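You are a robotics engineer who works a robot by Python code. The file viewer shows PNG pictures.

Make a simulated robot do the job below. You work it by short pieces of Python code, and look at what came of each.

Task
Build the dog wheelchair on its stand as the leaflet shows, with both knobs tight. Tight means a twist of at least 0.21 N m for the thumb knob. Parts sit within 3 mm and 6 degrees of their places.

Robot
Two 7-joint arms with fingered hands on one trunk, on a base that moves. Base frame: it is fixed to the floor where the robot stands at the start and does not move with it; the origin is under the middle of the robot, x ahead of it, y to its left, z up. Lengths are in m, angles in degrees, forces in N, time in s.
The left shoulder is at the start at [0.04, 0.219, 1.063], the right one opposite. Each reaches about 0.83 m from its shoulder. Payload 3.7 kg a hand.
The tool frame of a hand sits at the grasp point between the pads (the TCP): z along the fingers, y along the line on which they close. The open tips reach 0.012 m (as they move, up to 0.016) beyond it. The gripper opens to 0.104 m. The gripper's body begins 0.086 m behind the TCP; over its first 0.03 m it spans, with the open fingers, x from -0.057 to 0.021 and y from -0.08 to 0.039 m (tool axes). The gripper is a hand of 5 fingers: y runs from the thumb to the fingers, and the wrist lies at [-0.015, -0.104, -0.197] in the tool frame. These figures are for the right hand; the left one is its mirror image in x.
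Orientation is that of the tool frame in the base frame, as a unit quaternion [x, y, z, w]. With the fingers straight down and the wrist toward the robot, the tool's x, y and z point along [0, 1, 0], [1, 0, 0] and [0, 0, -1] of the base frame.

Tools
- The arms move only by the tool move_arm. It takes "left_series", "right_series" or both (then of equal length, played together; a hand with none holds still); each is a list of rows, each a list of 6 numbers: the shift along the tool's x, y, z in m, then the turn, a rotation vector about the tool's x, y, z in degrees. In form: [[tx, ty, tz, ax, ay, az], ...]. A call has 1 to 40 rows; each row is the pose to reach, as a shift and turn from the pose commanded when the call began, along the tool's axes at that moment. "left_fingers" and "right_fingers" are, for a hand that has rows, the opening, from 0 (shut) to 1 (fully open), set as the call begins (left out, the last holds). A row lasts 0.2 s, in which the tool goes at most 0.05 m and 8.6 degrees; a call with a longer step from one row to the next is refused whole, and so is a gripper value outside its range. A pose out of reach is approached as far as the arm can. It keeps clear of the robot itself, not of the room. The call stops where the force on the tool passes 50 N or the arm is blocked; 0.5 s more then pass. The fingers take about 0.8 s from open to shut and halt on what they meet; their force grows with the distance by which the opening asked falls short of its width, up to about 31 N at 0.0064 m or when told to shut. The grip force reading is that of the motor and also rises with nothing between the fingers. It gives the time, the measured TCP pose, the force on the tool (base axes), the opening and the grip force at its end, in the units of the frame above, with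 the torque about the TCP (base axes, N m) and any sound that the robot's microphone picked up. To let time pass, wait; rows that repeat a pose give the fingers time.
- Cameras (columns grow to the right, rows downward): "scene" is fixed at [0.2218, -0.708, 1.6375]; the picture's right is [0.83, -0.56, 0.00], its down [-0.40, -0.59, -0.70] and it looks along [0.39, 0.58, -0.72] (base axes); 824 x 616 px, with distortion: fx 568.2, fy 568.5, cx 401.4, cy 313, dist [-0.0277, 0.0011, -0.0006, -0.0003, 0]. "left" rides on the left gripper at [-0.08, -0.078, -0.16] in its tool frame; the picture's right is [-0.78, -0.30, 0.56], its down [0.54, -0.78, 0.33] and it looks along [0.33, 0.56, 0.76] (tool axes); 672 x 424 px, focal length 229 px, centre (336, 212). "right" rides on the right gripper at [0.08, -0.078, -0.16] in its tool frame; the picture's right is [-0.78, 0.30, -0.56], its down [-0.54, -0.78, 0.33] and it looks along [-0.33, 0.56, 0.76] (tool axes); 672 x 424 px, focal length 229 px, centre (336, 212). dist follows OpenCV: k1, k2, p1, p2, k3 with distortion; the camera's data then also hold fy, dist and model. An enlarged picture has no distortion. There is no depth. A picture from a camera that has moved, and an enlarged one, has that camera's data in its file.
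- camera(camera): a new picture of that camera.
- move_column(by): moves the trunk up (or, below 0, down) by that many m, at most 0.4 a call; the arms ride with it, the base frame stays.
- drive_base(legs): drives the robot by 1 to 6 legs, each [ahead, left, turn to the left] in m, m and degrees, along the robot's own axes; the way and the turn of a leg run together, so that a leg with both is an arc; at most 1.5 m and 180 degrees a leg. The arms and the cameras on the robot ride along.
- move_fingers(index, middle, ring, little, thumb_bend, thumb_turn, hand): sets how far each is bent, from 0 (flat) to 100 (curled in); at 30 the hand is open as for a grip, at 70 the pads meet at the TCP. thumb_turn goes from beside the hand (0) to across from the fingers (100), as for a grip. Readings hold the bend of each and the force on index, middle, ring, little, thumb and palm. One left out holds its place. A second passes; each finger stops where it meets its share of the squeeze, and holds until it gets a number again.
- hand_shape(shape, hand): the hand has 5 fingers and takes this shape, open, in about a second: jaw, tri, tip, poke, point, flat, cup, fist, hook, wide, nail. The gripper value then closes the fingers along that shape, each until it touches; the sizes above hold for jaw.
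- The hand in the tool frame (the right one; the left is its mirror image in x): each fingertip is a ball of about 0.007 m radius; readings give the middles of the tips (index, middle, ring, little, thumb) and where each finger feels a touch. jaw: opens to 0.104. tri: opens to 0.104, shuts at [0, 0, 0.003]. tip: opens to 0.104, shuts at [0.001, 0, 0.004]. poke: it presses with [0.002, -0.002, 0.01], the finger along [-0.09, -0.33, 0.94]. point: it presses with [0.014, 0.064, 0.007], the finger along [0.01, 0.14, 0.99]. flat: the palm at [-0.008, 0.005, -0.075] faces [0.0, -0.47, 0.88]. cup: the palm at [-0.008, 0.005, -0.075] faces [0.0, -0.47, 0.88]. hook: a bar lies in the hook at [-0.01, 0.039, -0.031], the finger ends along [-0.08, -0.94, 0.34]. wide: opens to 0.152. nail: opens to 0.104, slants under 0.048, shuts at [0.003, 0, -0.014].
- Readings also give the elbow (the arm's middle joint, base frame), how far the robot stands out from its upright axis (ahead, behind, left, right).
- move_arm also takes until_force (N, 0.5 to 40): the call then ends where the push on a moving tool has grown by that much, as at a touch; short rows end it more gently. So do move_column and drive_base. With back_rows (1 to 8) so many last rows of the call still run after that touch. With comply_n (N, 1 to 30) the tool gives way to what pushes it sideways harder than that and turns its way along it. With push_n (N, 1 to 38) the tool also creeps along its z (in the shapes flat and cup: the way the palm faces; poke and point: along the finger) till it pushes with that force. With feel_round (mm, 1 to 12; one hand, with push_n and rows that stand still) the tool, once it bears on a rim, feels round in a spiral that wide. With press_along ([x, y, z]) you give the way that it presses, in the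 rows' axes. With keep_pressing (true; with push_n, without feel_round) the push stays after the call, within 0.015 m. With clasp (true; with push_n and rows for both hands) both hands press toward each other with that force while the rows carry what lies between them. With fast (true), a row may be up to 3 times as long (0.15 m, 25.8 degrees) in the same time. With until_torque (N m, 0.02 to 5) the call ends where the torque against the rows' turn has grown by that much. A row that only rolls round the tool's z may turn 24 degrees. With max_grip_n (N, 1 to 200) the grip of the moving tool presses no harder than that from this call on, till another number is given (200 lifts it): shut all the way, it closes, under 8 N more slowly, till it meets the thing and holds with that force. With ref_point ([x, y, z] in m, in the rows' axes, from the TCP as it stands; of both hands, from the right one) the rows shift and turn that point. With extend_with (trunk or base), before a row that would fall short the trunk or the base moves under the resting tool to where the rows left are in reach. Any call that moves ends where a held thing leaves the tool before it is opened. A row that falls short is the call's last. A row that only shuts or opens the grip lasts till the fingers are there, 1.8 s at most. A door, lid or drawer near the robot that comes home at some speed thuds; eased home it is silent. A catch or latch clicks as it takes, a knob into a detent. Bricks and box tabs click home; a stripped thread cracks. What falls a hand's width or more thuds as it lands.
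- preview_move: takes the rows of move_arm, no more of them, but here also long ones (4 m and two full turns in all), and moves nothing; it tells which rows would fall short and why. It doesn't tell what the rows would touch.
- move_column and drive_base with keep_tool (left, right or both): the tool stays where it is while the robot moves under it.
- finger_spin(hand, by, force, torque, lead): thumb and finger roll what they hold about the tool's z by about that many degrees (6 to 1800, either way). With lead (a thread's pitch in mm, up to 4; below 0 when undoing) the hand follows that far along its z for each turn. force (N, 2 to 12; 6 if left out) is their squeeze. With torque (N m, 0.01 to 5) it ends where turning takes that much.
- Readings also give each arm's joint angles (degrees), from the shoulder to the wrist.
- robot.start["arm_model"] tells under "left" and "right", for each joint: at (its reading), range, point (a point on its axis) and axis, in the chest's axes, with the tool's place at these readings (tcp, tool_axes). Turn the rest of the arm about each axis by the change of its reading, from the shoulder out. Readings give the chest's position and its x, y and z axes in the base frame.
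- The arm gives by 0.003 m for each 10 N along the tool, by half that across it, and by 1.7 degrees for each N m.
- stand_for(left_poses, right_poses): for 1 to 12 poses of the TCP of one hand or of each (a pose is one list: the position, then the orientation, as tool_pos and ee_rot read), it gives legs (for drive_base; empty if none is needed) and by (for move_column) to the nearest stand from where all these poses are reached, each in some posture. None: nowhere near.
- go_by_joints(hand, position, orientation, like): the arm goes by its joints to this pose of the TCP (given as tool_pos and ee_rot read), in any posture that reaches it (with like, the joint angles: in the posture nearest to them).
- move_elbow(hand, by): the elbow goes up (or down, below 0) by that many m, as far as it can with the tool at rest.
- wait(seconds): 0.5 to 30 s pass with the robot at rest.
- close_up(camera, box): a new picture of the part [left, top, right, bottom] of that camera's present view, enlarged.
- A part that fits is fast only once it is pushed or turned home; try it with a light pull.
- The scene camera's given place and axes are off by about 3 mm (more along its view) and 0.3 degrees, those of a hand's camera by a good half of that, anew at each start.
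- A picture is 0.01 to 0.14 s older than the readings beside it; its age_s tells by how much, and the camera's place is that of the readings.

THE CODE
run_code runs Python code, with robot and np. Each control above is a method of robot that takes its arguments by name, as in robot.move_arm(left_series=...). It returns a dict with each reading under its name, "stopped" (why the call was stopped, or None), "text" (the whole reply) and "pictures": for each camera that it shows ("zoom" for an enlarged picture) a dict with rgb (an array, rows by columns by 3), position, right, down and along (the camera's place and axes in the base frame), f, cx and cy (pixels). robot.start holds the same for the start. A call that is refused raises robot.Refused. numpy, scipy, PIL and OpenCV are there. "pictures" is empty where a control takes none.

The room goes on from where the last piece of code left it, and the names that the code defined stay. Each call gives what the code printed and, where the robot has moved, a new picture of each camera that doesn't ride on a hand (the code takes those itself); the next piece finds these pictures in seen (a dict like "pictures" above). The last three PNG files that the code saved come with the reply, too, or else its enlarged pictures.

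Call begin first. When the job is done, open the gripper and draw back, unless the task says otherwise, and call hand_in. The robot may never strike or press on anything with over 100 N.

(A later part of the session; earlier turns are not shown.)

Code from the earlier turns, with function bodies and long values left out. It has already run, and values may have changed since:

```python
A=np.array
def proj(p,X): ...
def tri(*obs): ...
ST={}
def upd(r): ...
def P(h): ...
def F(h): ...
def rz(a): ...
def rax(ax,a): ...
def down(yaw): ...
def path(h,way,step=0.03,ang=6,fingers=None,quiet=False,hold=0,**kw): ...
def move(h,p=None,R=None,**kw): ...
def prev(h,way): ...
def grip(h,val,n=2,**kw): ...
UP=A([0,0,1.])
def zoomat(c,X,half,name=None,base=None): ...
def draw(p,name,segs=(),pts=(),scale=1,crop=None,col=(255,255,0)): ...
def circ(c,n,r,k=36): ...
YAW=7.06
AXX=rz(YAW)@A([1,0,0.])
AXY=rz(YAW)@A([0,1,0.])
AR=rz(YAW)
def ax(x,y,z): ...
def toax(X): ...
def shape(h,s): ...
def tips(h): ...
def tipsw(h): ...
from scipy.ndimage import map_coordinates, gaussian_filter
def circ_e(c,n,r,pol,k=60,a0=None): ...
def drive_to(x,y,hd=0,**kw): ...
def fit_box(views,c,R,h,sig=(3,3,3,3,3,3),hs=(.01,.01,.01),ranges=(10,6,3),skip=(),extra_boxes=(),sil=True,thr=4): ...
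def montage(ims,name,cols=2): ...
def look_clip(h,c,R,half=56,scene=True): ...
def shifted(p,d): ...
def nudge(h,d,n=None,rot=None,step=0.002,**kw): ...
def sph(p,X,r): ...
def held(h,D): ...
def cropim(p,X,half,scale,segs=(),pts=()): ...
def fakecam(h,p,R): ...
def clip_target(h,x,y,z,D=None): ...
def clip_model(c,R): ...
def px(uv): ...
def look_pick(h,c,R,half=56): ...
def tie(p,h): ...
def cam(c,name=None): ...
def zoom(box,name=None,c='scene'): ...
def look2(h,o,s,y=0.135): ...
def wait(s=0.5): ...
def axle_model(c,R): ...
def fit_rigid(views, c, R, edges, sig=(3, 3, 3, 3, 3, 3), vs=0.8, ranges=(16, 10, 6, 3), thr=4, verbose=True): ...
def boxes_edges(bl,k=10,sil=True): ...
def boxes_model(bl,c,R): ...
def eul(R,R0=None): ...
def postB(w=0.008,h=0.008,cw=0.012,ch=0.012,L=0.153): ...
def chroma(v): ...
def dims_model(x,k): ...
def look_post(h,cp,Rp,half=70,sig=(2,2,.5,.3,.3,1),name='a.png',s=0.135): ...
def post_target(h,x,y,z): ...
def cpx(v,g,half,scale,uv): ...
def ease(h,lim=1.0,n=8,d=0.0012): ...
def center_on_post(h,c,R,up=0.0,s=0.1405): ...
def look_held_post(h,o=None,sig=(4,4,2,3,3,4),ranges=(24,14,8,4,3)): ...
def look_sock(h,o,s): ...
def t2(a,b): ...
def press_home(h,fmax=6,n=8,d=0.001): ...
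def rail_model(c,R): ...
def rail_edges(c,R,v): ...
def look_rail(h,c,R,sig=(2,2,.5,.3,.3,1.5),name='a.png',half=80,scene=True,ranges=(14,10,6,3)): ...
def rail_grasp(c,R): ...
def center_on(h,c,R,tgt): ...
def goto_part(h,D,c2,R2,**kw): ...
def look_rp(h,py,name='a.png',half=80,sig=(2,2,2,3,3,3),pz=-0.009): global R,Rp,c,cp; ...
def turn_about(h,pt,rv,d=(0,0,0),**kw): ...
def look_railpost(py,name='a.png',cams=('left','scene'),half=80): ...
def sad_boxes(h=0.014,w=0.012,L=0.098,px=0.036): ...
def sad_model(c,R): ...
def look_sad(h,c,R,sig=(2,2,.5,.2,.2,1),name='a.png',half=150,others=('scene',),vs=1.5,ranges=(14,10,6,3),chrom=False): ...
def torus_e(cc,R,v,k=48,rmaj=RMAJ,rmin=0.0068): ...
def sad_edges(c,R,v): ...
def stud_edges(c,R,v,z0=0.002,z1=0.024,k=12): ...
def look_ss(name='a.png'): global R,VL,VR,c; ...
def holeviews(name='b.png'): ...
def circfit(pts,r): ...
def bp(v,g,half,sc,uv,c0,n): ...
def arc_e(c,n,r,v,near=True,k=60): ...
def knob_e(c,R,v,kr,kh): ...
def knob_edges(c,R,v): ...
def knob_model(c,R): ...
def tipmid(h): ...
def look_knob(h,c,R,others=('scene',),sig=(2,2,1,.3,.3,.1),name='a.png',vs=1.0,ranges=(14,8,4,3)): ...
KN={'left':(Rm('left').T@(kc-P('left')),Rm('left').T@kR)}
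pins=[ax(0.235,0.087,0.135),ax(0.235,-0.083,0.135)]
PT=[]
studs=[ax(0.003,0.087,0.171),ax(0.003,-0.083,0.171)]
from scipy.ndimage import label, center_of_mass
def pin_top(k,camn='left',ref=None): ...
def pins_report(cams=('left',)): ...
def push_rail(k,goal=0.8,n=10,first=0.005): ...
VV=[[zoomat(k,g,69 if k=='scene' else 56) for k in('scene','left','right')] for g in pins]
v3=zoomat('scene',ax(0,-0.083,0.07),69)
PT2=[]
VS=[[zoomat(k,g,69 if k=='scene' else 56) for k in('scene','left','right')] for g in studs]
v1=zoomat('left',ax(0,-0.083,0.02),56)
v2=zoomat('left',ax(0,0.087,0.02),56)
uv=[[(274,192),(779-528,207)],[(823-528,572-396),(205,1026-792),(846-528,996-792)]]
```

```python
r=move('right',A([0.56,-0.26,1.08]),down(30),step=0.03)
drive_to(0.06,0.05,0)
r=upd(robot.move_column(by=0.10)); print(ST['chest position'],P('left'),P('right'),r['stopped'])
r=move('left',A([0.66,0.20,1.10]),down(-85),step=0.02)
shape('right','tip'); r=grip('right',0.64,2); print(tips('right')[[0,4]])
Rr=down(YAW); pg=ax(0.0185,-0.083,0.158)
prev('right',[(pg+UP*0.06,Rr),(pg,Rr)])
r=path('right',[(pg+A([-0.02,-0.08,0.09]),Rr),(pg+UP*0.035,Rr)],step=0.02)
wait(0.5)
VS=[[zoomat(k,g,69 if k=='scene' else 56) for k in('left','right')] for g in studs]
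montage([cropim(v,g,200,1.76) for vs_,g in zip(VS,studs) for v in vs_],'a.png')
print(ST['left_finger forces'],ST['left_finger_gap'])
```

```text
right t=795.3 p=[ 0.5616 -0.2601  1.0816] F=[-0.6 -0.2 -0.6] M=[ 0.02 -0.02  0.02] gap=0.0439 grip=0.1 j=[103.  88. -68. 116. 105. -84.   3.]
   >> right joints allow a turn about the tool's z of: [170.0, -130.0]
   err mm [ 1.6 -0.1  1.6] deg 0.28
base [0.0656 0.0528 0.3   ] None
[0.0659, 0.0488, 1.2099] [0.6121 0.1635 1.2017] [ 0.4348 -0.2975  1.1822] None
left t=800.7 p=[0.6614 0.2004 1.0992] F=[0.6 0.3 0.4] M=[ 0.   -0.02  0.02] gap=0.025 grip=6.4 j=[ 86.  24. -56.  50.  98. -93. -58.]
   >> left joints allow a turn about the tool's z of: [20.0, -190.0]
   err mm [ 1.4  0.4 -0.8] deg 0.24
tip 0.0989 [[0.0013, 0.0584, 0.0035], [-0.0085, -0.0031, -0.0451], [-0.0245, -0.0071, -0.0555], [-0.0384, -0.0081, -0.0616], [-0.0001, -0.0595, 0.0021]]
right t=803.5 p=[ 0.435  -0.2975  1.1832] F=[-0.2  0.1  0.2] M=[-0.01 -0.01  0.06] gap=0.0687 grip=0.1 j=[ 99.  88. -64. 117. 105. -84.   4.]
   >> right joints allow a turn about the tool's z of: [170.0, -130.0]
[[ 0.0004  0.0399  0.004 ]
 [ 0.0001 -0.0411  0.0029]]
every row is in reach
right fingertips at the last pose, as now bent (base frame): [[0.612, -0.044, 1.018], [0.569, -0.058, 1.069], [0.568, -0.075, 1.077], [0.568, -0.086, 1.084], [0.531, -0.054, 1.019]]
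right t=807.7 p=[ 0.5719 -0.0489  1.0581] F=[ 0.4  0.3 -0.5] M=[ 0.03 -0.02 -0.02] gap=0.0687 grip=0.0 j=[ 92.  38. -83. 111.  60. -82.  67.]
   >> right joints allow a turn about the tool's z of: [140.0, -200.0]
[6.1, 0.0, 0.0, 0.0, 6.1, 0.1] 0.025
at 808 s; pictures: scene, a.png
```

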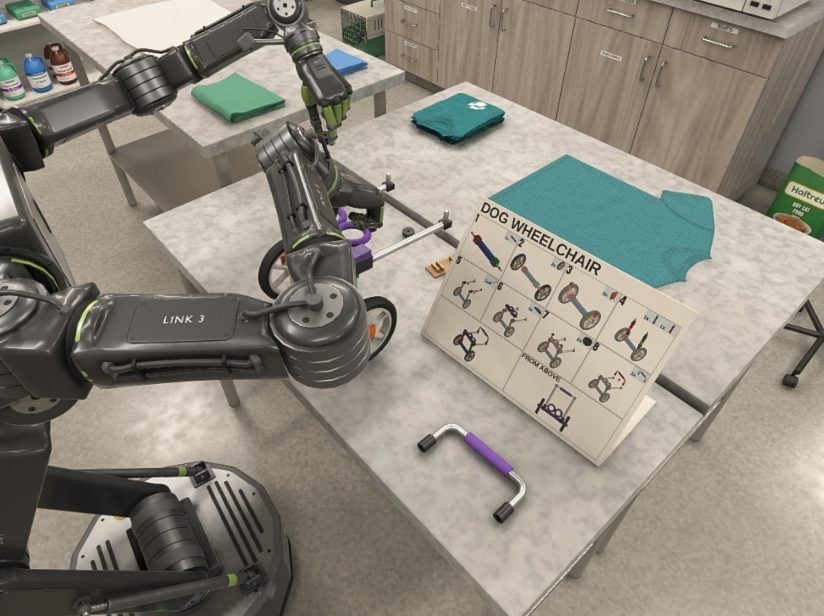

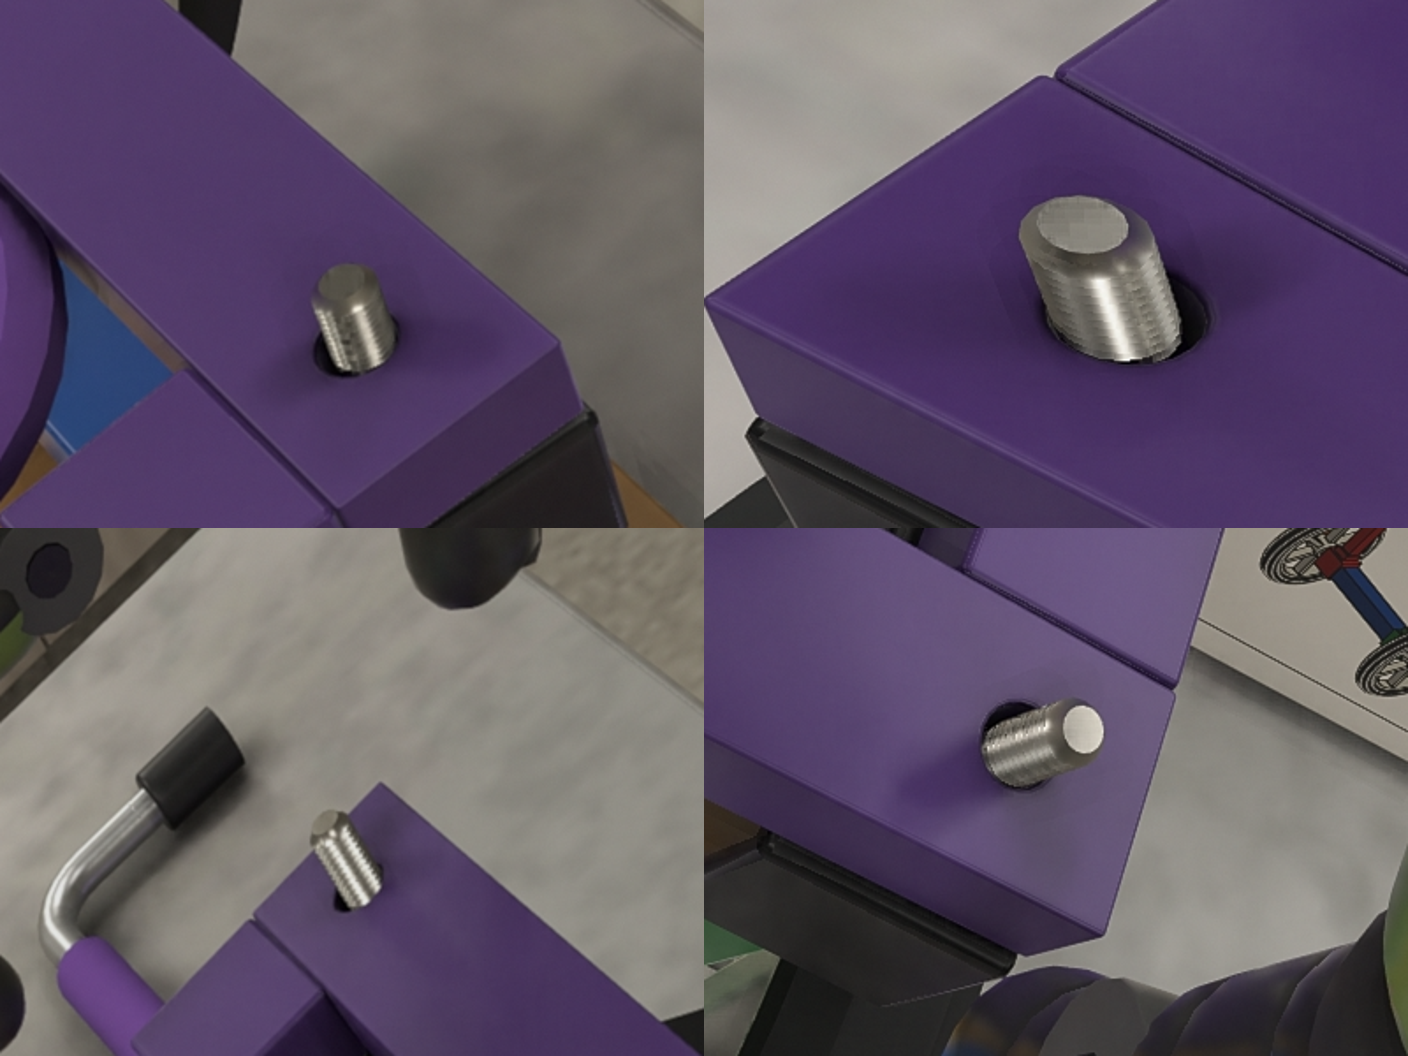

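```python
def studtip_edges(c,R,v):
    return [circ_e(c,R[:,2],0.002,0,k=30)]+stud_edges(c,R,v,z0=-0.009,z1=-0.002,k=10)
SE=[ax(0.0042,0.087,0.1715),ax(0.0073,-0.0827,0.1718)]
def studs_now(cams=('left','right'),name='a.png',which=(0,1)):
    ims=[]; out={}
    for k in which:
        V=[zoomat(cn,SE[k],69 if cn=='scene' else 56) for cn in cams]
        for cn,v in zip(cams,V):
            c2,_,_=fit_rigid([v],SE[k],np.eye(3),studtip_edges,sig=(3,3,.01,.01,.01,.01),ranges=(24,14,8,4,3),thr=3,verbose=False)
            out[k,cn]=toax(c2)*1000; ims.append(cropim(v,c2,100,2.2,segs=[circ(c2,UP,0.002),circ(c2-UP*0.009,UP,0.003)]))
        SE[k]=np.mean([ax(*(out[k,cn]/1000)) for cn in cams],0)
    for cn in cams: print(cn,[out[k,cn][:2].round(1).tolist() for k in which],'green-red',(out[1,cn]-out[0,cn])[:2].round(1) if len(which)==2 else '')
    montage(ims,name); return out
o=studs_now()
c,R=look_sad('right',ax(0.0055,0.002,0.159),AR@rax([0,1,0],2)@rz(1),others=('left',),half=200,sig=(2,2,2,1,1,1),name='b.png')
```

```text
left [[4.9, 88.3], [9.7, -76.8]] green-red [   4.8 -165.1]
right [[5.7, 87.6], [8.7, -82.9]] green-red [   2.9 -170.5]
edgefit n 819 med px 0.47 inl 0.77 x [ 1.166  0.797  1.994 -0.364  4.285 -0.05   0.529 -0.436  1.09   0.128  0.885  0.032]
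shift [1.7 0.4 3.1] eul [0.27 6.29 0.97] tips [[45.8, -84.7, 32.5], [-3.8, -93.3, 78.7], [-34.8, -83.9, 24.9]] sh [[0.5, -0.4, 1.1], [0.1, 0.9, 0.0]]
at 808 s; pictures: a.png, b.png
```

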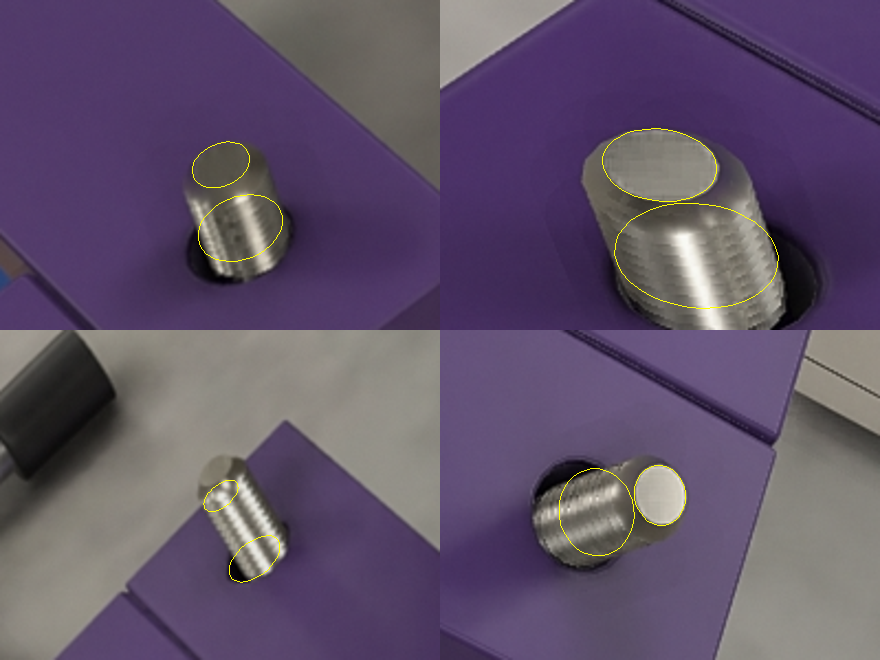

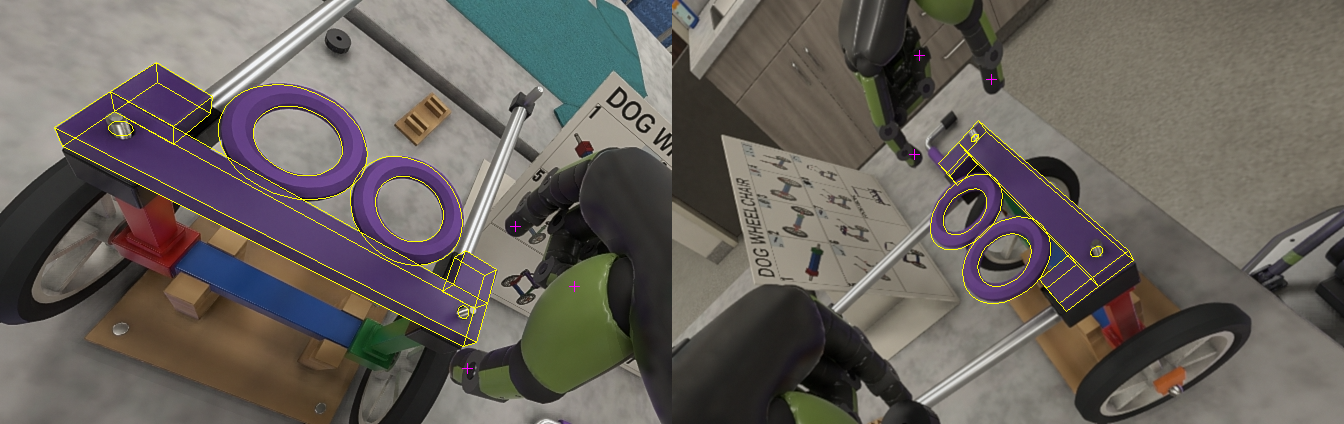

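```python
SE[1]=ax(0.0087,-0.0829,0.1718)
d=ax(0.020,-0.0825,0.153)-tipmid('right'); print(d@AR*1000)
r=nudge('right',d,step=0.003,until_force=1.5)
wait(0.5)
g=ax(0.02,-0.083,0.152)
v1=zoomat('right',g,70); v2=zoomat('left',g,56)
montage([draw(v,None,pts=tipsw('right')[[0,4]]) for v in(v1,v2)],'b.png')
o=studs_now(cams=('right',))
```

```text
[  2.7599  -0.3723 -36.5785]
right p=[ 0.5746 -0.0491  1.0192] Fax=[ 0.6 -0.1  0.8] Max=[0.01 0.01 0.  ] gap=0.0687 ff=[0.1, 0.0, 0.0, 0.0, 0.0, 0.0] 
right [[5.9, 87.5], [8.8, -82.8]] green-red [   3.  -170.4]
at 812 s; pictures: scene, b.png, a.png
```

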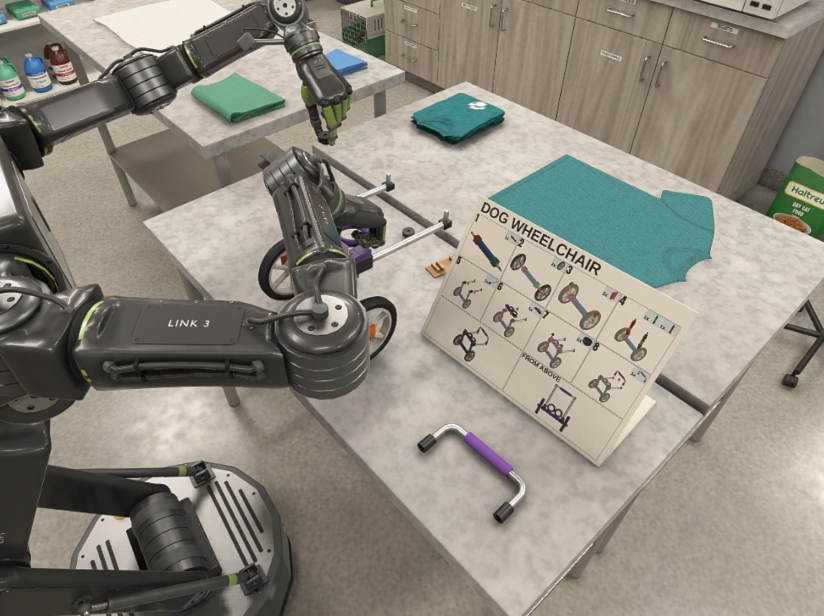

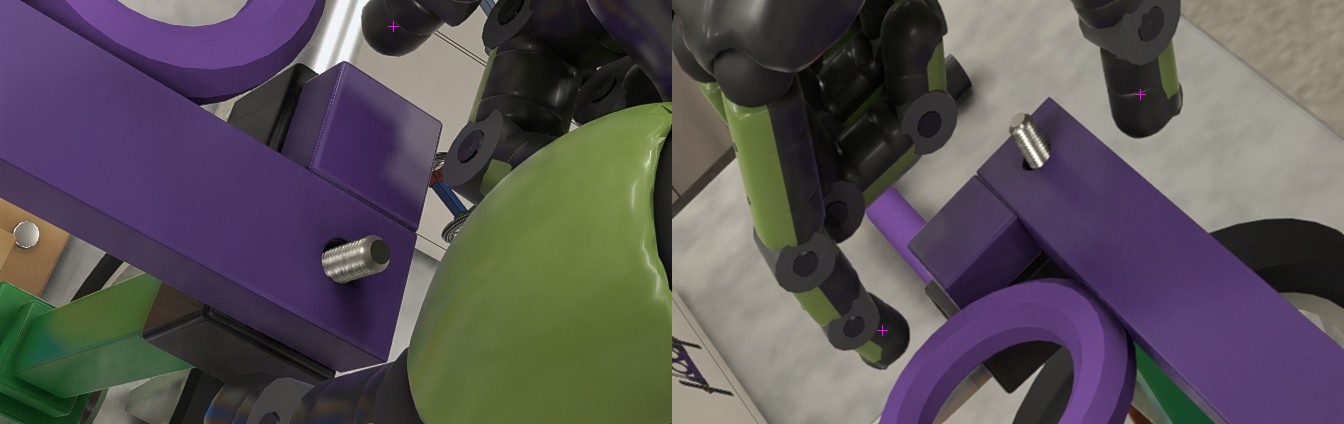

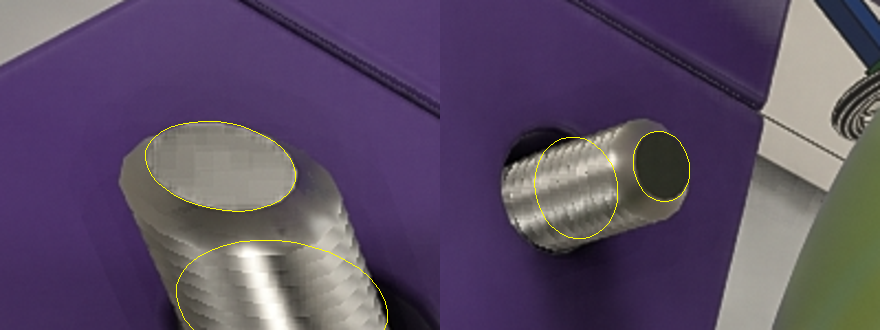

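```python
r=grip('right',0.5,3,max_grip_n=4)
r=grip('right',0,3,max_grip_n=4)
r=grip('right',0,3,max_grip_n=9)
print(ST['right_finger forces'],ST['right_touch'])
wait(0.5)
o=studs_now(cams=('right',))
for i in range(6):
    dx=(o[1,'right']-o[0,'right'])[0]
    if dx<0.0: break
    r=nudge('right',-AXX*min(0.0012,(dx+0.5)*1e-3),n=2,hold=2)
    o=studs_now(cams=('right',))
v1=zoomat('right',g,70); v2=zoomat('left',g,56)
montage([draw(v,None,pts=tipsw('right')[[0,4]]) for v in(v1,v2)],'b.png')
```

```text
right t=813.4 p=[ 0.5745 -0.0488  1.0192] F=[-0.3 -1.3  0.1] M=[-0.01 -0.01  0.01] gap=0.0517 grip=0.2 j=[ 88.  38. -86. 111.  55. -78.  68.]
   >> right joints allow a turn about the tool's z of: [130.0, -200.0]
right t=815.0 p=[ 0.5744 -0.049   1.0191] F=[-0.5  0.5 -0.2] M=[ 0.02 -0.03 -0.01] gap=0.0427 grip=3.7 j=[ 88.  39. -86. 111.  55. -78.  68.]
   >> right joints allow a turn about the tool's z of: [130.0, -200.0]
right t=815.7 p=[ 0.5744 -0.0491  1.0192] F=[ 0.3 -0.5  0. ] M=[ 0.   -0.02  0.  ] gap=0.0416 grip=9.2 j=[ 88.  39. -86. 111.  55. -78.  68.]
   >> right joints allow a turn about the tool's z of: [130.0, -200.0]
[8.9, 0.0, 0.1, 0.1, 8.9, 0.0] [[-0.0001, 0.0209, 0.0045], None, None, None, [-0.0001, -0.0267, 0.0028]]
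right [[6.0, 87.4], [6.1, -80.3]] green-red [   0.1 -167.8]
right p=[ 0.5742 -0.0491  1.0191] Fax=[0.2 0.4 0.4] Max=[0.   0.01 0.01] gap=0.0415 ff=[8.8, 0.1, 0.0, 0.2, 8.8, 0.1] 
right [[6.1, 87.3], [6.5, -80.6]] green-red [   0.3 -167.9]
right p=[ 0.5737 -0.0487  1.0203] Fax=[ 0.7  0.  -0.1] Max=[ 0.01 -0.    0.  ] gap=0.0406 ff=[8.3, 0.1, 0.1, 0.0, 8.4, 0.0] 
right [[5.5, 87.9], [6.1, -80.3]] green-red [   0.5 -168.3]
right p=[ 0.5732 -0.048   1.0194] Fax=[-0.4 -0.7  0.6] Max=[-0.02  0.01 -0.02] gap=0.0406 ff=[8.7, 0.0, 0.1, 0.0, 8.3, 0.0] 
right [[4.3, 87.9], [3.8, -77.8]] green-red [  -0.5 -165.7]
at 819 s; pictures: scene, a.png, b.png
```

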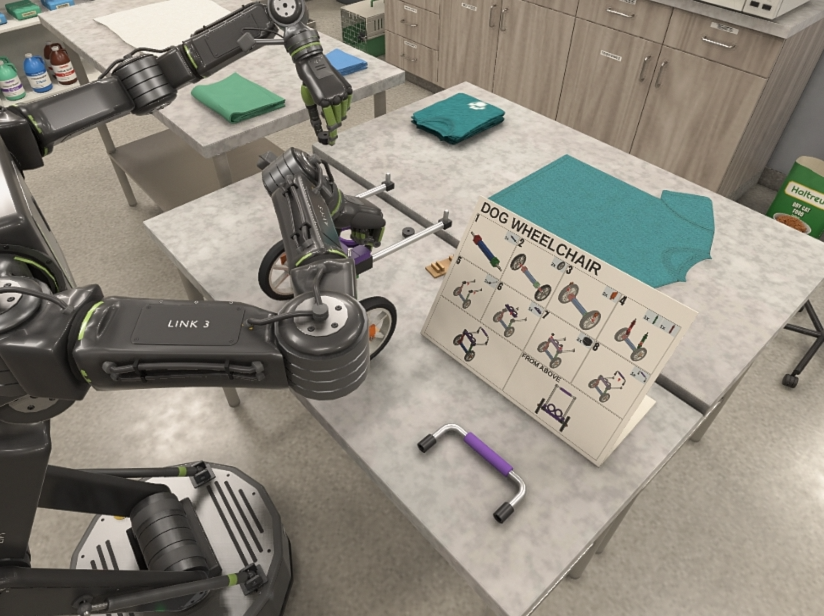

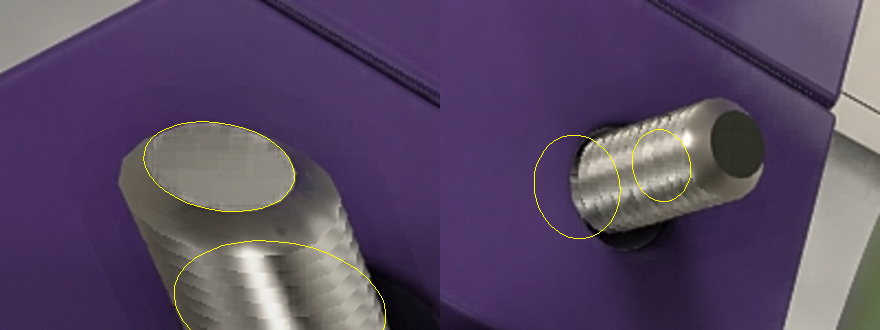

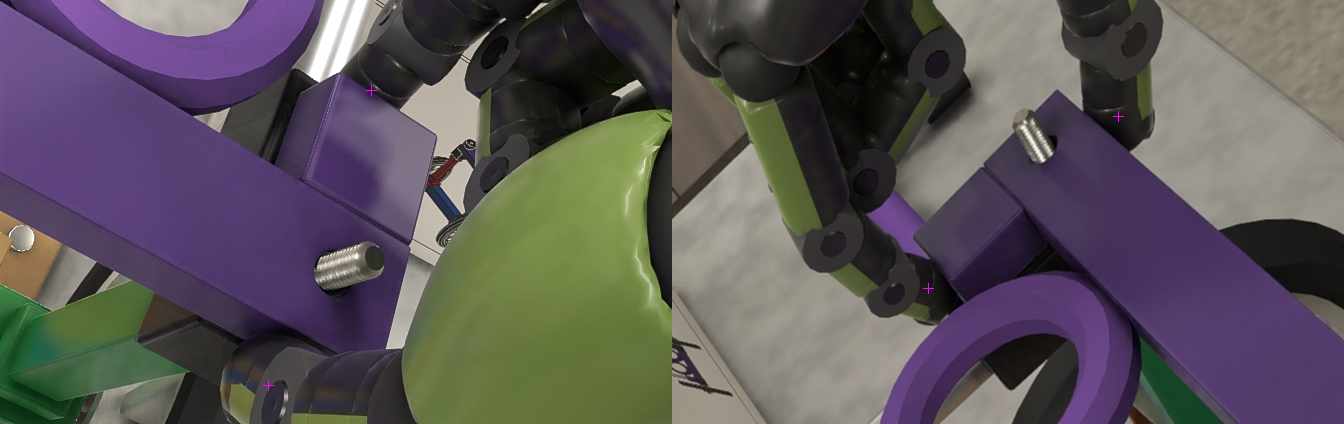

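```python
def find_circle(v,X0,r,n=UP,span=0.007,step=0.00025,extra=None):
    G=[gaussian_filter(v['rgb'][...,c].astype(np.float32),1.0) for c in range(3)]
    t=np.linspace(0,2*np.pi,28,endpoint=False); o=np.cos(t)[:,None]*AXX+np.sin(t)[:,None]*AXY
    def score(C):
        a=proj(v,(C[:,None]+o[None]*(r-0.0003)).reshape(-1,3))-0.5; b=proj(v,(C[:,None]+o[None]*(r+0.0003)).reshape(-1,3))-0.5
        i=proj(v,(C[:,None]+o[None]*(r*0.5)).reshape(-1,3))-0.5
        S=lambda q:np.stack([map_coordinates(g,[q[:,1],q[:,0]],order=1,mode='nearest') for g in G],-1).reshape(len(C),-1,3)
        Ia,Ib,Ii=S(a),S(b),S(i); inner=np.concatenate([Ia,Ii],1)
        return np.minimum(np.linalg.norm(Ia-Ib,axis=2),50).mean(1)-1.5*inner.std(1).sum(1)/1.7
    X=A(X0,float)
    for sp,st in((span,step),(0.0004,0.00005)):
        g=np.arange(-sp,sp+1e-9,st); C=X+(g[:,None,None]*AXX+g[None,:,None]*AXY).reshape(-1,3); s=score(C); X=C[s.argmax()]
    return X,s.max()
SE=[ax(0.0052,0.0874,0.1715),ax(0.007,-0.0827,0.1718)]
def studs_now(cams=('right',),name='a.png',which=(0,1)):
    ims=[]; out={}
    for k in which:
        for cn in cams:
            v=zoomat(cn,SE[k],69 if cn=='scene' else 56); X,s=find_circle(v,SE[k],0.002)
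            out[k,cn]=toax(X)*1000; ims.append(cropim(v,X,100,2.2,segs=[circ(X,UP,0.002)]))
    for cn in cams: print(cn,[out[k,cn][:2].round(1).tolist() for k in which],'green-red',(out[1,cn]-out[0,cn])[:2].round(1) if len(which)==2 else '')
    montage(ims,name); return out
o=studs_now(('right','left'))
```

```text
right [[4.2, 87.8], [7.3, -82.1]] green-red [   3.1 -170. ]
left [[3.6, 88.4], [2.6, -81.1]] green-red [  -1.  -169.5]
at 819 s; pictures: a.png
```

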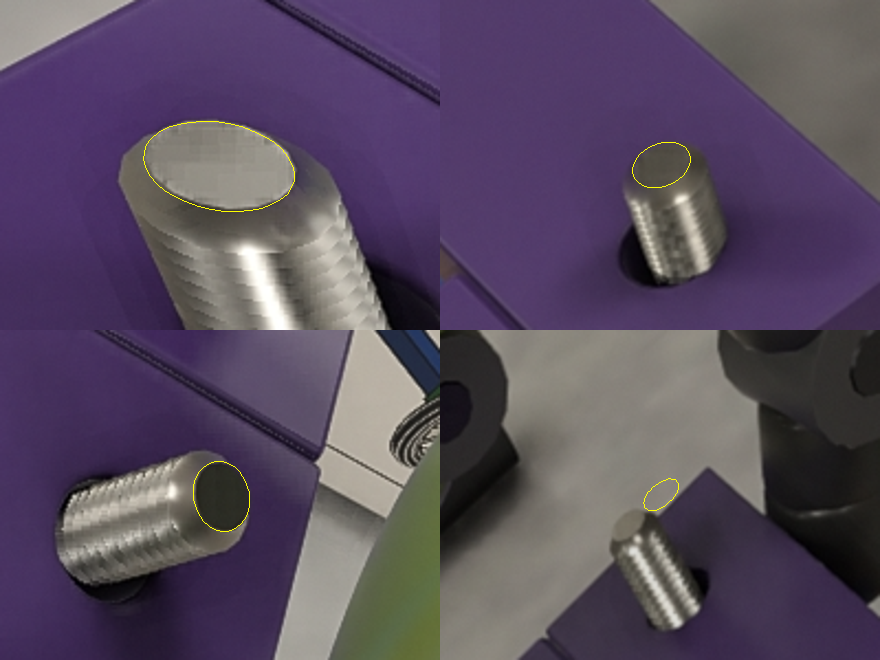

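```python
for i in range(3):
    r=turn_about('right',SE[0],A([0,0,-0.6]),d=AXX*0.0003,n=2,hold=2)
    o=studs_now()
    if (o[1,'right']-o[0,'right'])[0]<0.3: break
v1=zoomat('right',g,70); v2=zoomat('left',g,56)
montage([draw(v,None,pts=tipsw('right')[[0,4]]) for v in(v1,v2)],'b.png')
```

```text
right p=[ 0.5715 -0.0501  1.0197] Fax=[1.3 0.3 1.1] Max=[ 0.03 -0.01  0.01] gap=0.0406 ff=[9.0, 0.0, 0.1, 0.0, 8.2, 0.1] 
right [[2.1, 87.2], [5.2, -83.4]] green-red [   3.  -170.6]
right p=[ 0.5692 -0.0494  1.0196] Fax=[-0.3  1.1  1.3] Max=[ 0.03 -0.09  0.05] gap=0.0406 ff=[9.4, 0.0, 0.0, 0.0, 8.3, 0.1] 
right [[1.3, 86.8], [3.3, -82.9]] green-red [   2.  -169.8]
right p=[ 0.5689 -0.0489  1.0204] Fax=[0.8 0.  0.5] Max=[ 0.01 -0.08  0.03] gap=0.0406 ff=[9.5, 0.0, 0.0, 0.0, 8.4, 0.0] 
right [[1.8, 86.6], [2.8, -83.3]] green-red [   1. -170.]
at 822 s; pictures: scene, a.png, b.png
```

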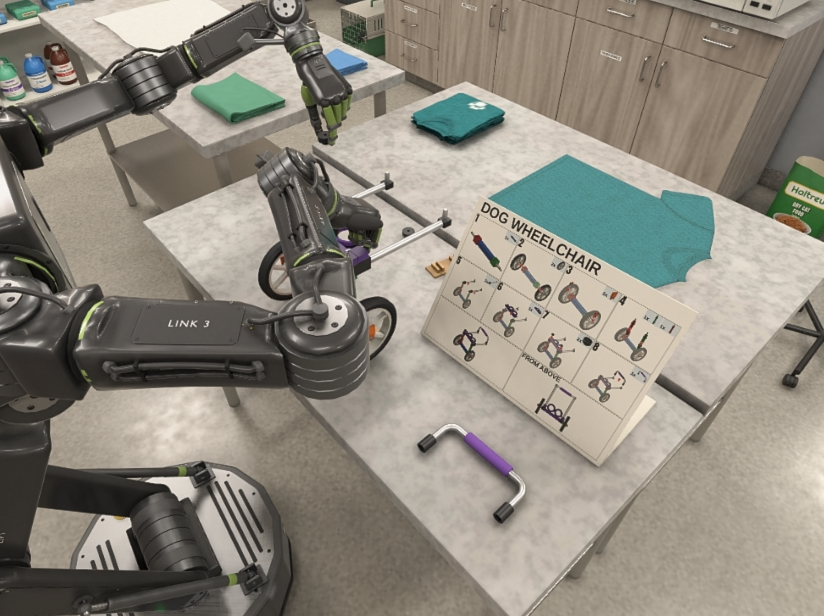

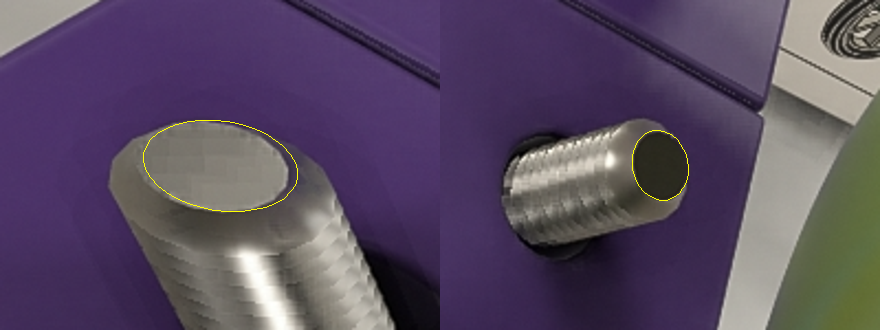

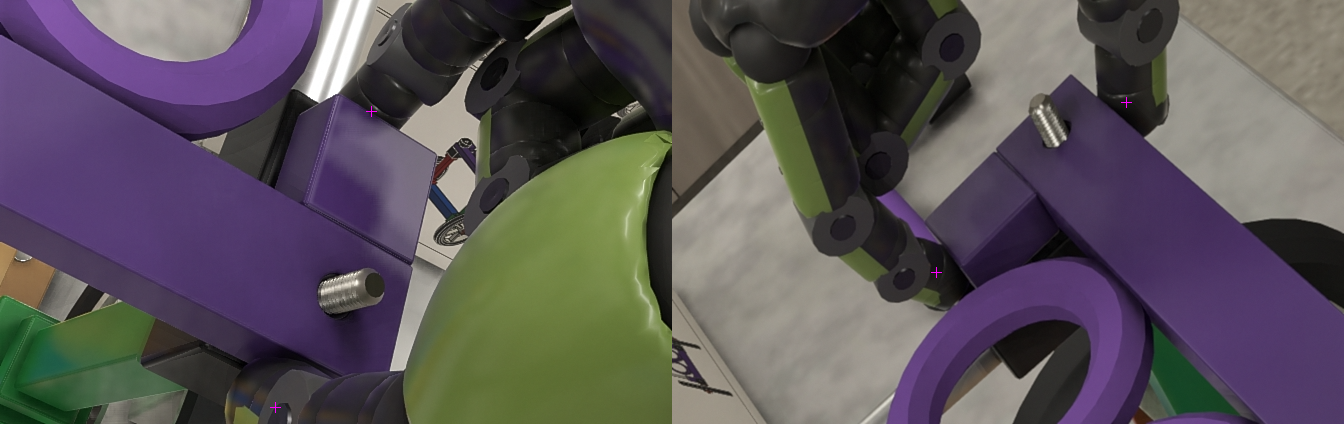

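```python
r=turn_about('right',SE[0],A([0,0,-0.5]),d=AXX*0.0003,n=2,hold=2)
SE=[ax(0.002,0.087,0.1715),ax(0.002,-0.083,0.1718)]
o=studs_now()
def pins_now(cams=('scene','left','right'),name='b.png'):
    ims=[]
    for k in(0,1):
        obs=[]
        for cn in cams:
            g=ax(0.232,[0.085,-0.085][k],0.147); v=zoomat(cn,g,69 if cn=='scene' else 56); u0=proj(v,g)
            I=gaussian_filter(v['rgb'].astype(float).mean(2),1.5); Y,Xg=np.mgrid[:I.shape[0],:I.shape[1]]
            m=(I>200)&(np.hypot(Xg+.5-u0[0],Y+.5-u0[1])<65); L,n=label(m); best=None
            for i in range(1,n+1):
                s=(L==i)
                if s.sum()<25 or s.sum()>900: continue
                cy,cx=center_of_mass(s); d=np.hypot(cx+.5-u0[0],cy+.5-u0[1])
                if best is None or d<best[0]: best=(d,cx+.5,cy+.5)
            if best: obs.append((v,best[1],best[2]))
            ims.append((v,g))
        if len(obs)>=2:
            X,e=tri(*obs); PT[k]=X; print(['red','green'][k],'pin',(toax(X)*1000).round(1),np.round(e,1))
        else: print('pin',k,'not seen',len(obs))
    montage([cropim(v,g,120,1.6,pts=PT) for v,g in ims],name)
pins_now()
```

```text
right p=[ 0.5679 -0.0509  1.0211] Fax=[1.4 1.8 2.6] Max=[ 0.   -0.05  0.06] gap=0.0406 ff=[10.3, 0.0, 0.1, 0.0, 8.5, 0.0] 
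right [[1.8, 86.6], [1.7, -84.6]] green-red [  -0.1 -171.2]
red pin [231.5  84.3 148.2] [0.6 0.6]
green pin [229.6 -86.1 148.6] [0.8 0.8]
at 823 s; pictures: scene, a.png, b.png
```

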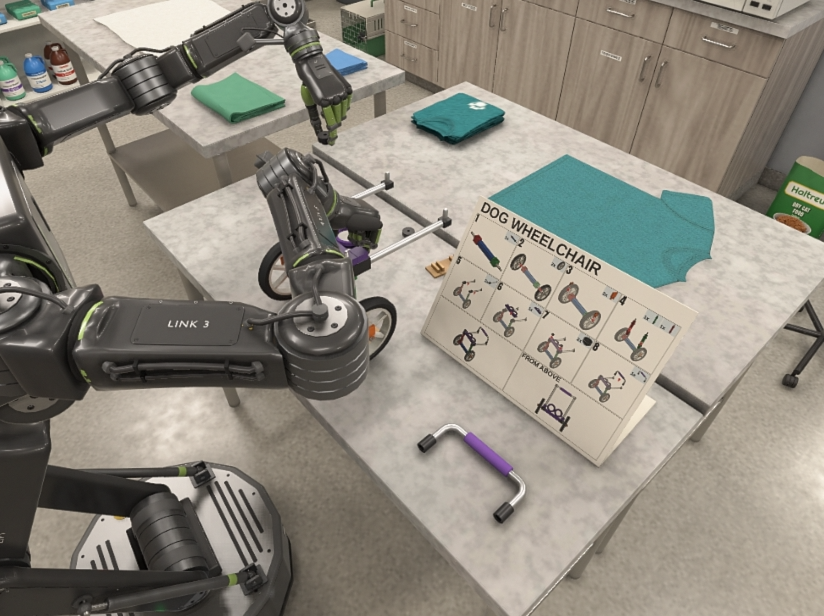

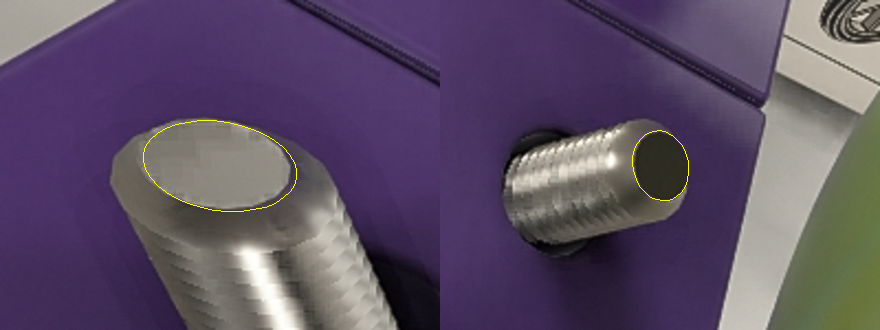

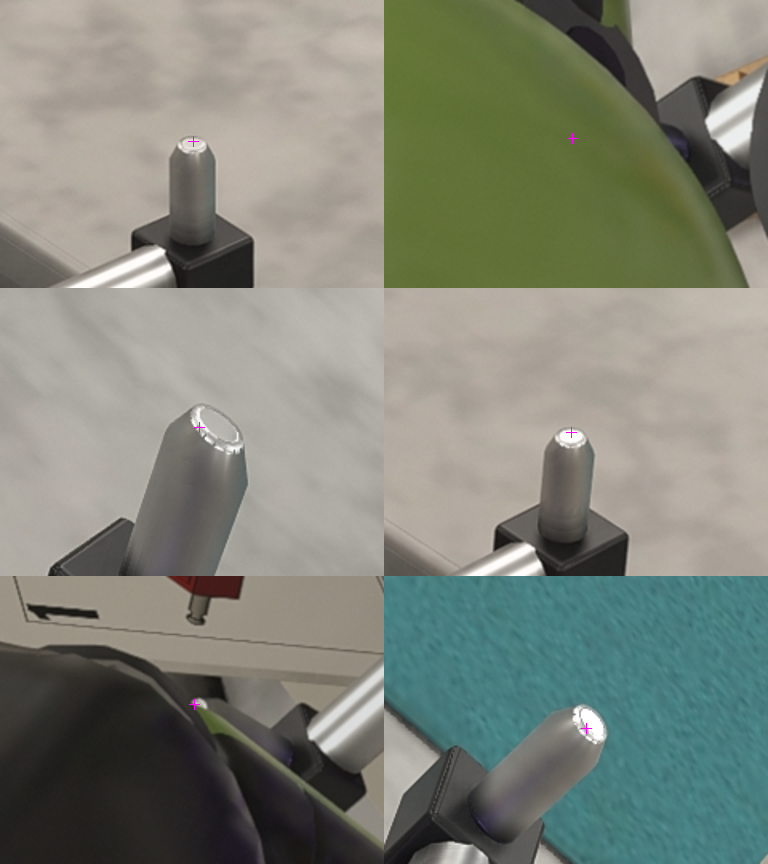

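```python
r=nudge('right',AXY*0.001,n=2,hold=2)
o=studs_now()
ok=press_home('right',fmax=5,n=6); print(ok,F('right'))
o=studs_now()
```

```text
right p=[ 0.5672 -0.0496  1.0211] Fax=[0.8 0.2 2.6] Max=[-0.02 -0.1   0.05] gap=0.0406 ff=[11.0, 0.0, 0.0, 0.1, 8.7, 0.0] 
right [[1.4, 87.4], [0.3, -83.0]] green-red [  -1.1 -170.4]
right p=[ 0.5677 -0.0492  1.0198] Fax=[0.9 1.1 3.9] Max=[-0.   -0.1   0.11] gap=0.0406 ff=[12.1, 0.0, 0.0, 0.0, 8.7, 0.0] 
   >> heard: snap
True [0.8 1.2 3.9]
right [[2.1, 86.6], [1.0, -82.9]] green-red [  -1.1 -169.5]
at 825 s; pictures: scene, a.png
```

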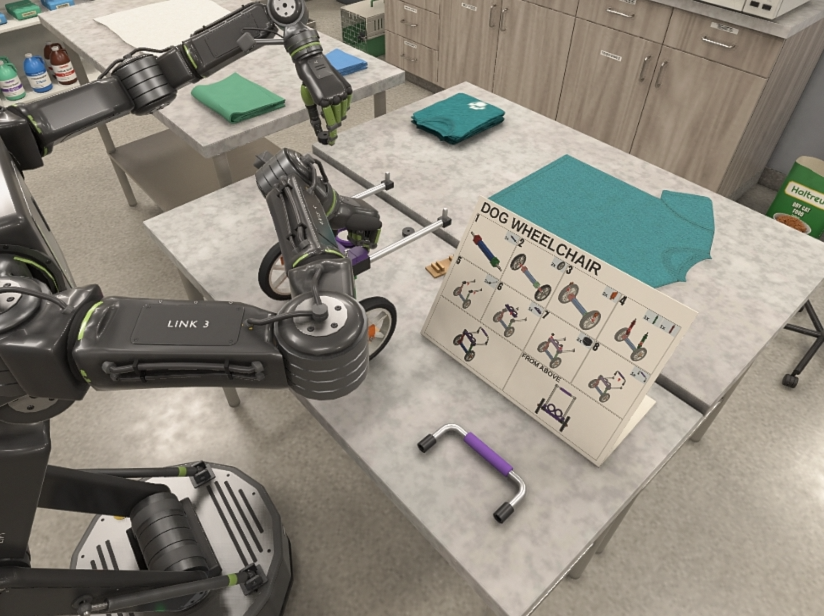

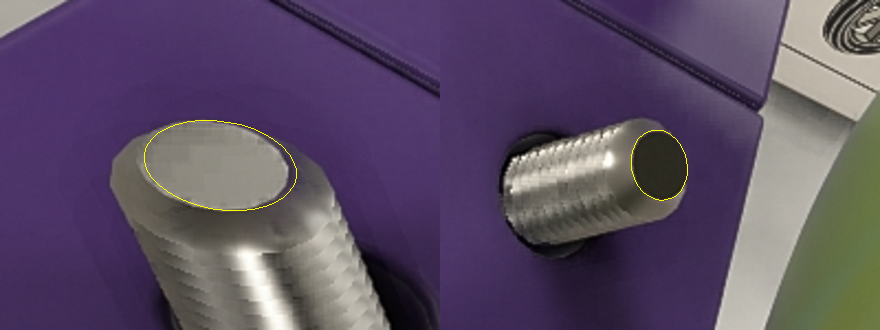

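```python
for i in range(5):
    if F('right')[2]<1.2: break
    r=nudge('right',UP*0.0008+AXX*0.0005,hold=2)
r=grip('right',0,2,max_grip_n=3)
r=grip('right',0.5,3)
r=grip('right',0.62,2)
wait(0.5)
SE=[ax(0.004,0.087,0.1715),ax(0.004,-0.083,0.1718)]
o=studs_now()
r=nudge('right',UP*0.05,step=0.005,until_force=2)
r=move('right',A([0.52,-0.2,1.10]),down(35),step=0.02)
wait(0.5)
pins_now(cams=('scene','right'))
```

```text
right p=[ 0.5678 -0.0492  1.0199] Fax=[1.3 0.5 3. ] Max=[-0.04 -0.1   0.08] gap=0.0406 ff=[11.3, 0.0, 0.0, 0.1, 8.7, 0.0] 
right p=[ 0.5688 -0.0488  1.0208] Fax=[1.1 0.6 1.7] Max=[ 0.02 -0.05  0.05] gap=0.0406 ff=[10.1, 0.1, 0.1, 0.0, 8.7, 0.0] 
right p=[ 0.5697 -0.0499  1.0215] Fax=[ 0.1 -0.4 -0.5] Max=[-0.   -0.01  0.06] gap=0.0406 ff=[8.9, 0.0, 0.1, 0.0, 8.8, 0.1] 
right t=828.2 p=[ 0.5696 -0.0496  1.0215] F=[ 0.5 -0.5  0.3] M=[0.01 0.01 0.04] gap=0.0406 grip=3.5 j=[ 87.  38. -86. 113.  54. -81.  71.]
   >> right joints allow a turn about the tool's z of: [140.0, -210.0]
right t=829.8 p=[ 0.5696 -0.0497  1.0216] F=[ 0.7  0.  -0.5] M=[ 0.01  0.04 -0.01] gap=0.0537 grip=0.1 j=[ 87.  38. -86. 113.  54. -81.  71.]
   >> right joints allow a turn about the tool's z of: [140.0, -210.0]
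right t=830.6 p=[ 0.5696 -0.0497  1.0216] F=[ 0.1 -0.4  0.3] M=[ 0.01  0.   -0.01] gap=0.0625 grip=0.1 j=[ 87.  38. -86. 113.  54. -81.  71.]
   >> right joints allow a turn about the tool's z of: [140.0, -210.0]
right [[3.8, 86.6], [3.1, -83.2]] green-red [  -0.7 -169.9]
right p=[ 0.5679 -0.049   1.0714] Fax=[ 0.7  0.5 -0.3] Max=[-0.03 -0.01 -0.01] gap=0.0625 ff=[0.0, 0.0, 0.1, 0.1, 0.1, 0.1] 
right t=835.8 p=[ 0.5199 -0.2012  1.0995] F=[-0.3  0.3  0.4] M=[ 0.05  0.01 -0.02] gap=0.0625 grip=0.0 j=[ 88.  71. -73. 116.  89. -68.  11.]
   >> right joints allow a turn about the tool's z of: [170.0, -170.0]
   err mm [-0.1 -1.2 -0.5] deg 0.54
red pin [232.8  83.  145.7] [0.5 0.5]
pin 1 not seen 1
at 836 s; pictures: scene, a.png, b.png
```

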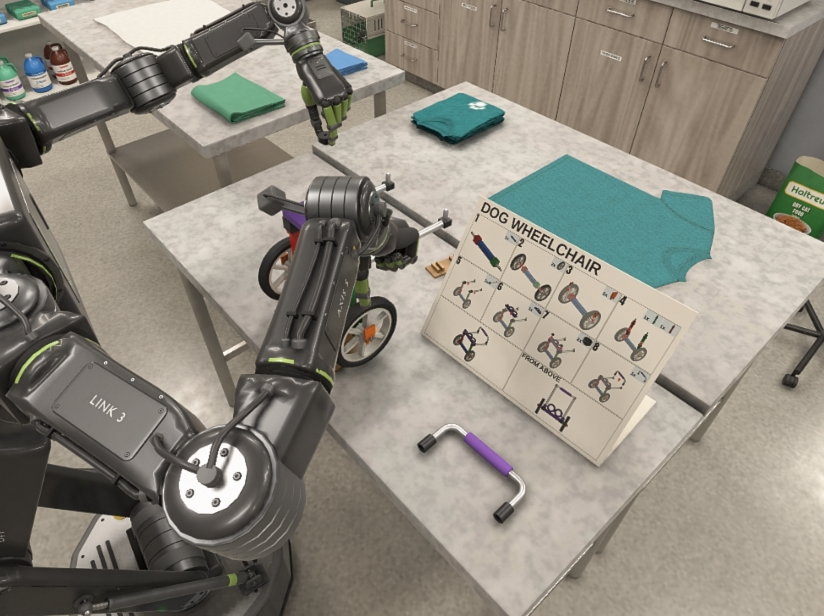

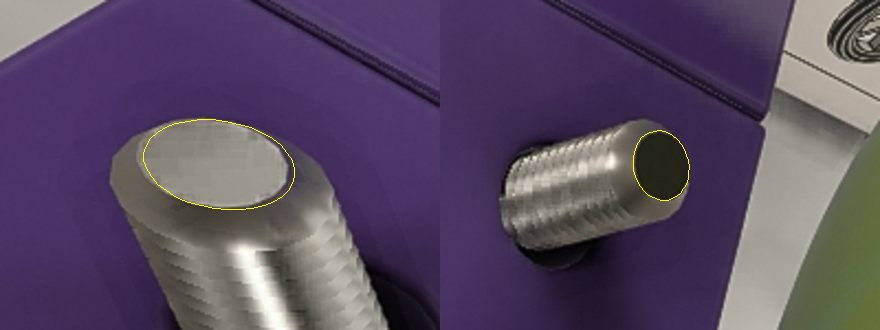

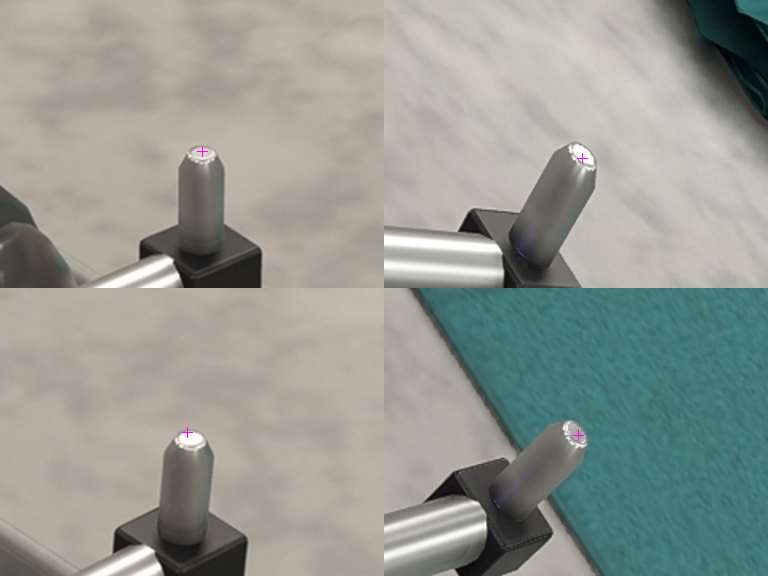

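```python
prev('right',[(A([0.48,-0.27,1.05]),down(55)),(A([0.48,-0.26,0.94]),down(55))])
r=path('right',[(A([0.48,-0.27,1.05]),down(55)),(A([0.48,-0.26,0.94]),down(55))],step=0.02)
kc,kR=held('left',KN)
kc,kR=look_knob('left',kc,kR,others=(),sig=(2,2,2,3,3,.1))
RP=AR@rax([0,1,0],1.2)
Rl=RP@AR.T@down(-80)
tgt=SE[1]+RP[:,2]*(0.0165+0.020)
pt=tgt-Rl@KN['left'][0]
r=path('left',[(pt+UP*0.03+A([0.02,0.05,0]),Rl),(pt,Rl)],step=0.015)
wait(0.5)
kc,kR=held('left',KN)
kc,kR=look_knob('left',kc,kR,others=('right',),sig=(2,2,2,3,3,.1))
o=studs_now(('left','right'),name='b.png',which=(1,))
print(toax(kc)*1000)
```

```text
every row is in reach
right fingertips at the last pose, as now bent (base frame): [[0.502, -0.228, 0.937], [0.486, -0.267, 0.989], [0.497, -0.28, 0.997], [0.505, -0.287, 1.004], [0.458, -0.293, 0.939]]
right t=839.6 p=[ 0.4819 -0.2585  0.9418] F=[-0.2 -0.1 -1. ] M=[-0.04 -0.01  0.02] gap=0.0625 grip=0.2 j=[ 65.  80. -78. 110. 102. -47. -35.]
   >> right joints allow a turn about the tool's z of: [170.0, -160.0]
edgefit n 86 med px 0.29 inl 0.84 x [ 0.036  0.334  0.461 -0.158 -0.529 -0.     0.     0.     0.   ]
shift [0.  0.3 0.5] axis tilt(ax) [-0.7  0.1] tipmid-knob (tool) [-0.2  0.5  4.2] sh [[0.0, 0.0, 0.0]]
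left t=844.0 p=[ 0.5595 -0.0525  1.0713] F=[ 0.  -0.4  0.1] M=[-0.01  0.   -0.01] gap=0.025 grip=6.8 j=[ 80.   8. -65.  76.  85. -75. -16.]
   >> left joints allow a turn about the tool's z of: [60.0, -140.0]
edgefit n 83 med px 0.4 inl 0.88 x [ 0.672  0.622  0.398 -0.277 -0.586  0.     0.168  0.155  0.099  0.     0.     0.   ]
shift [0.8 0.8 0.5] axis tilt(ax) [0.6 0.3] tipmid-knob (tool) [-0.3  0.5  4.1] sh [[0.2, 0.2, 0.1], [0.0, 0.0, 0.0]]
left [[3.0, -82.8]] green-red 
right [[3.5, -81.9]] green-red 
[  6.5214 -83.3241 207.9673]
at 845 s; pictures: scene, a.png, b.png
```

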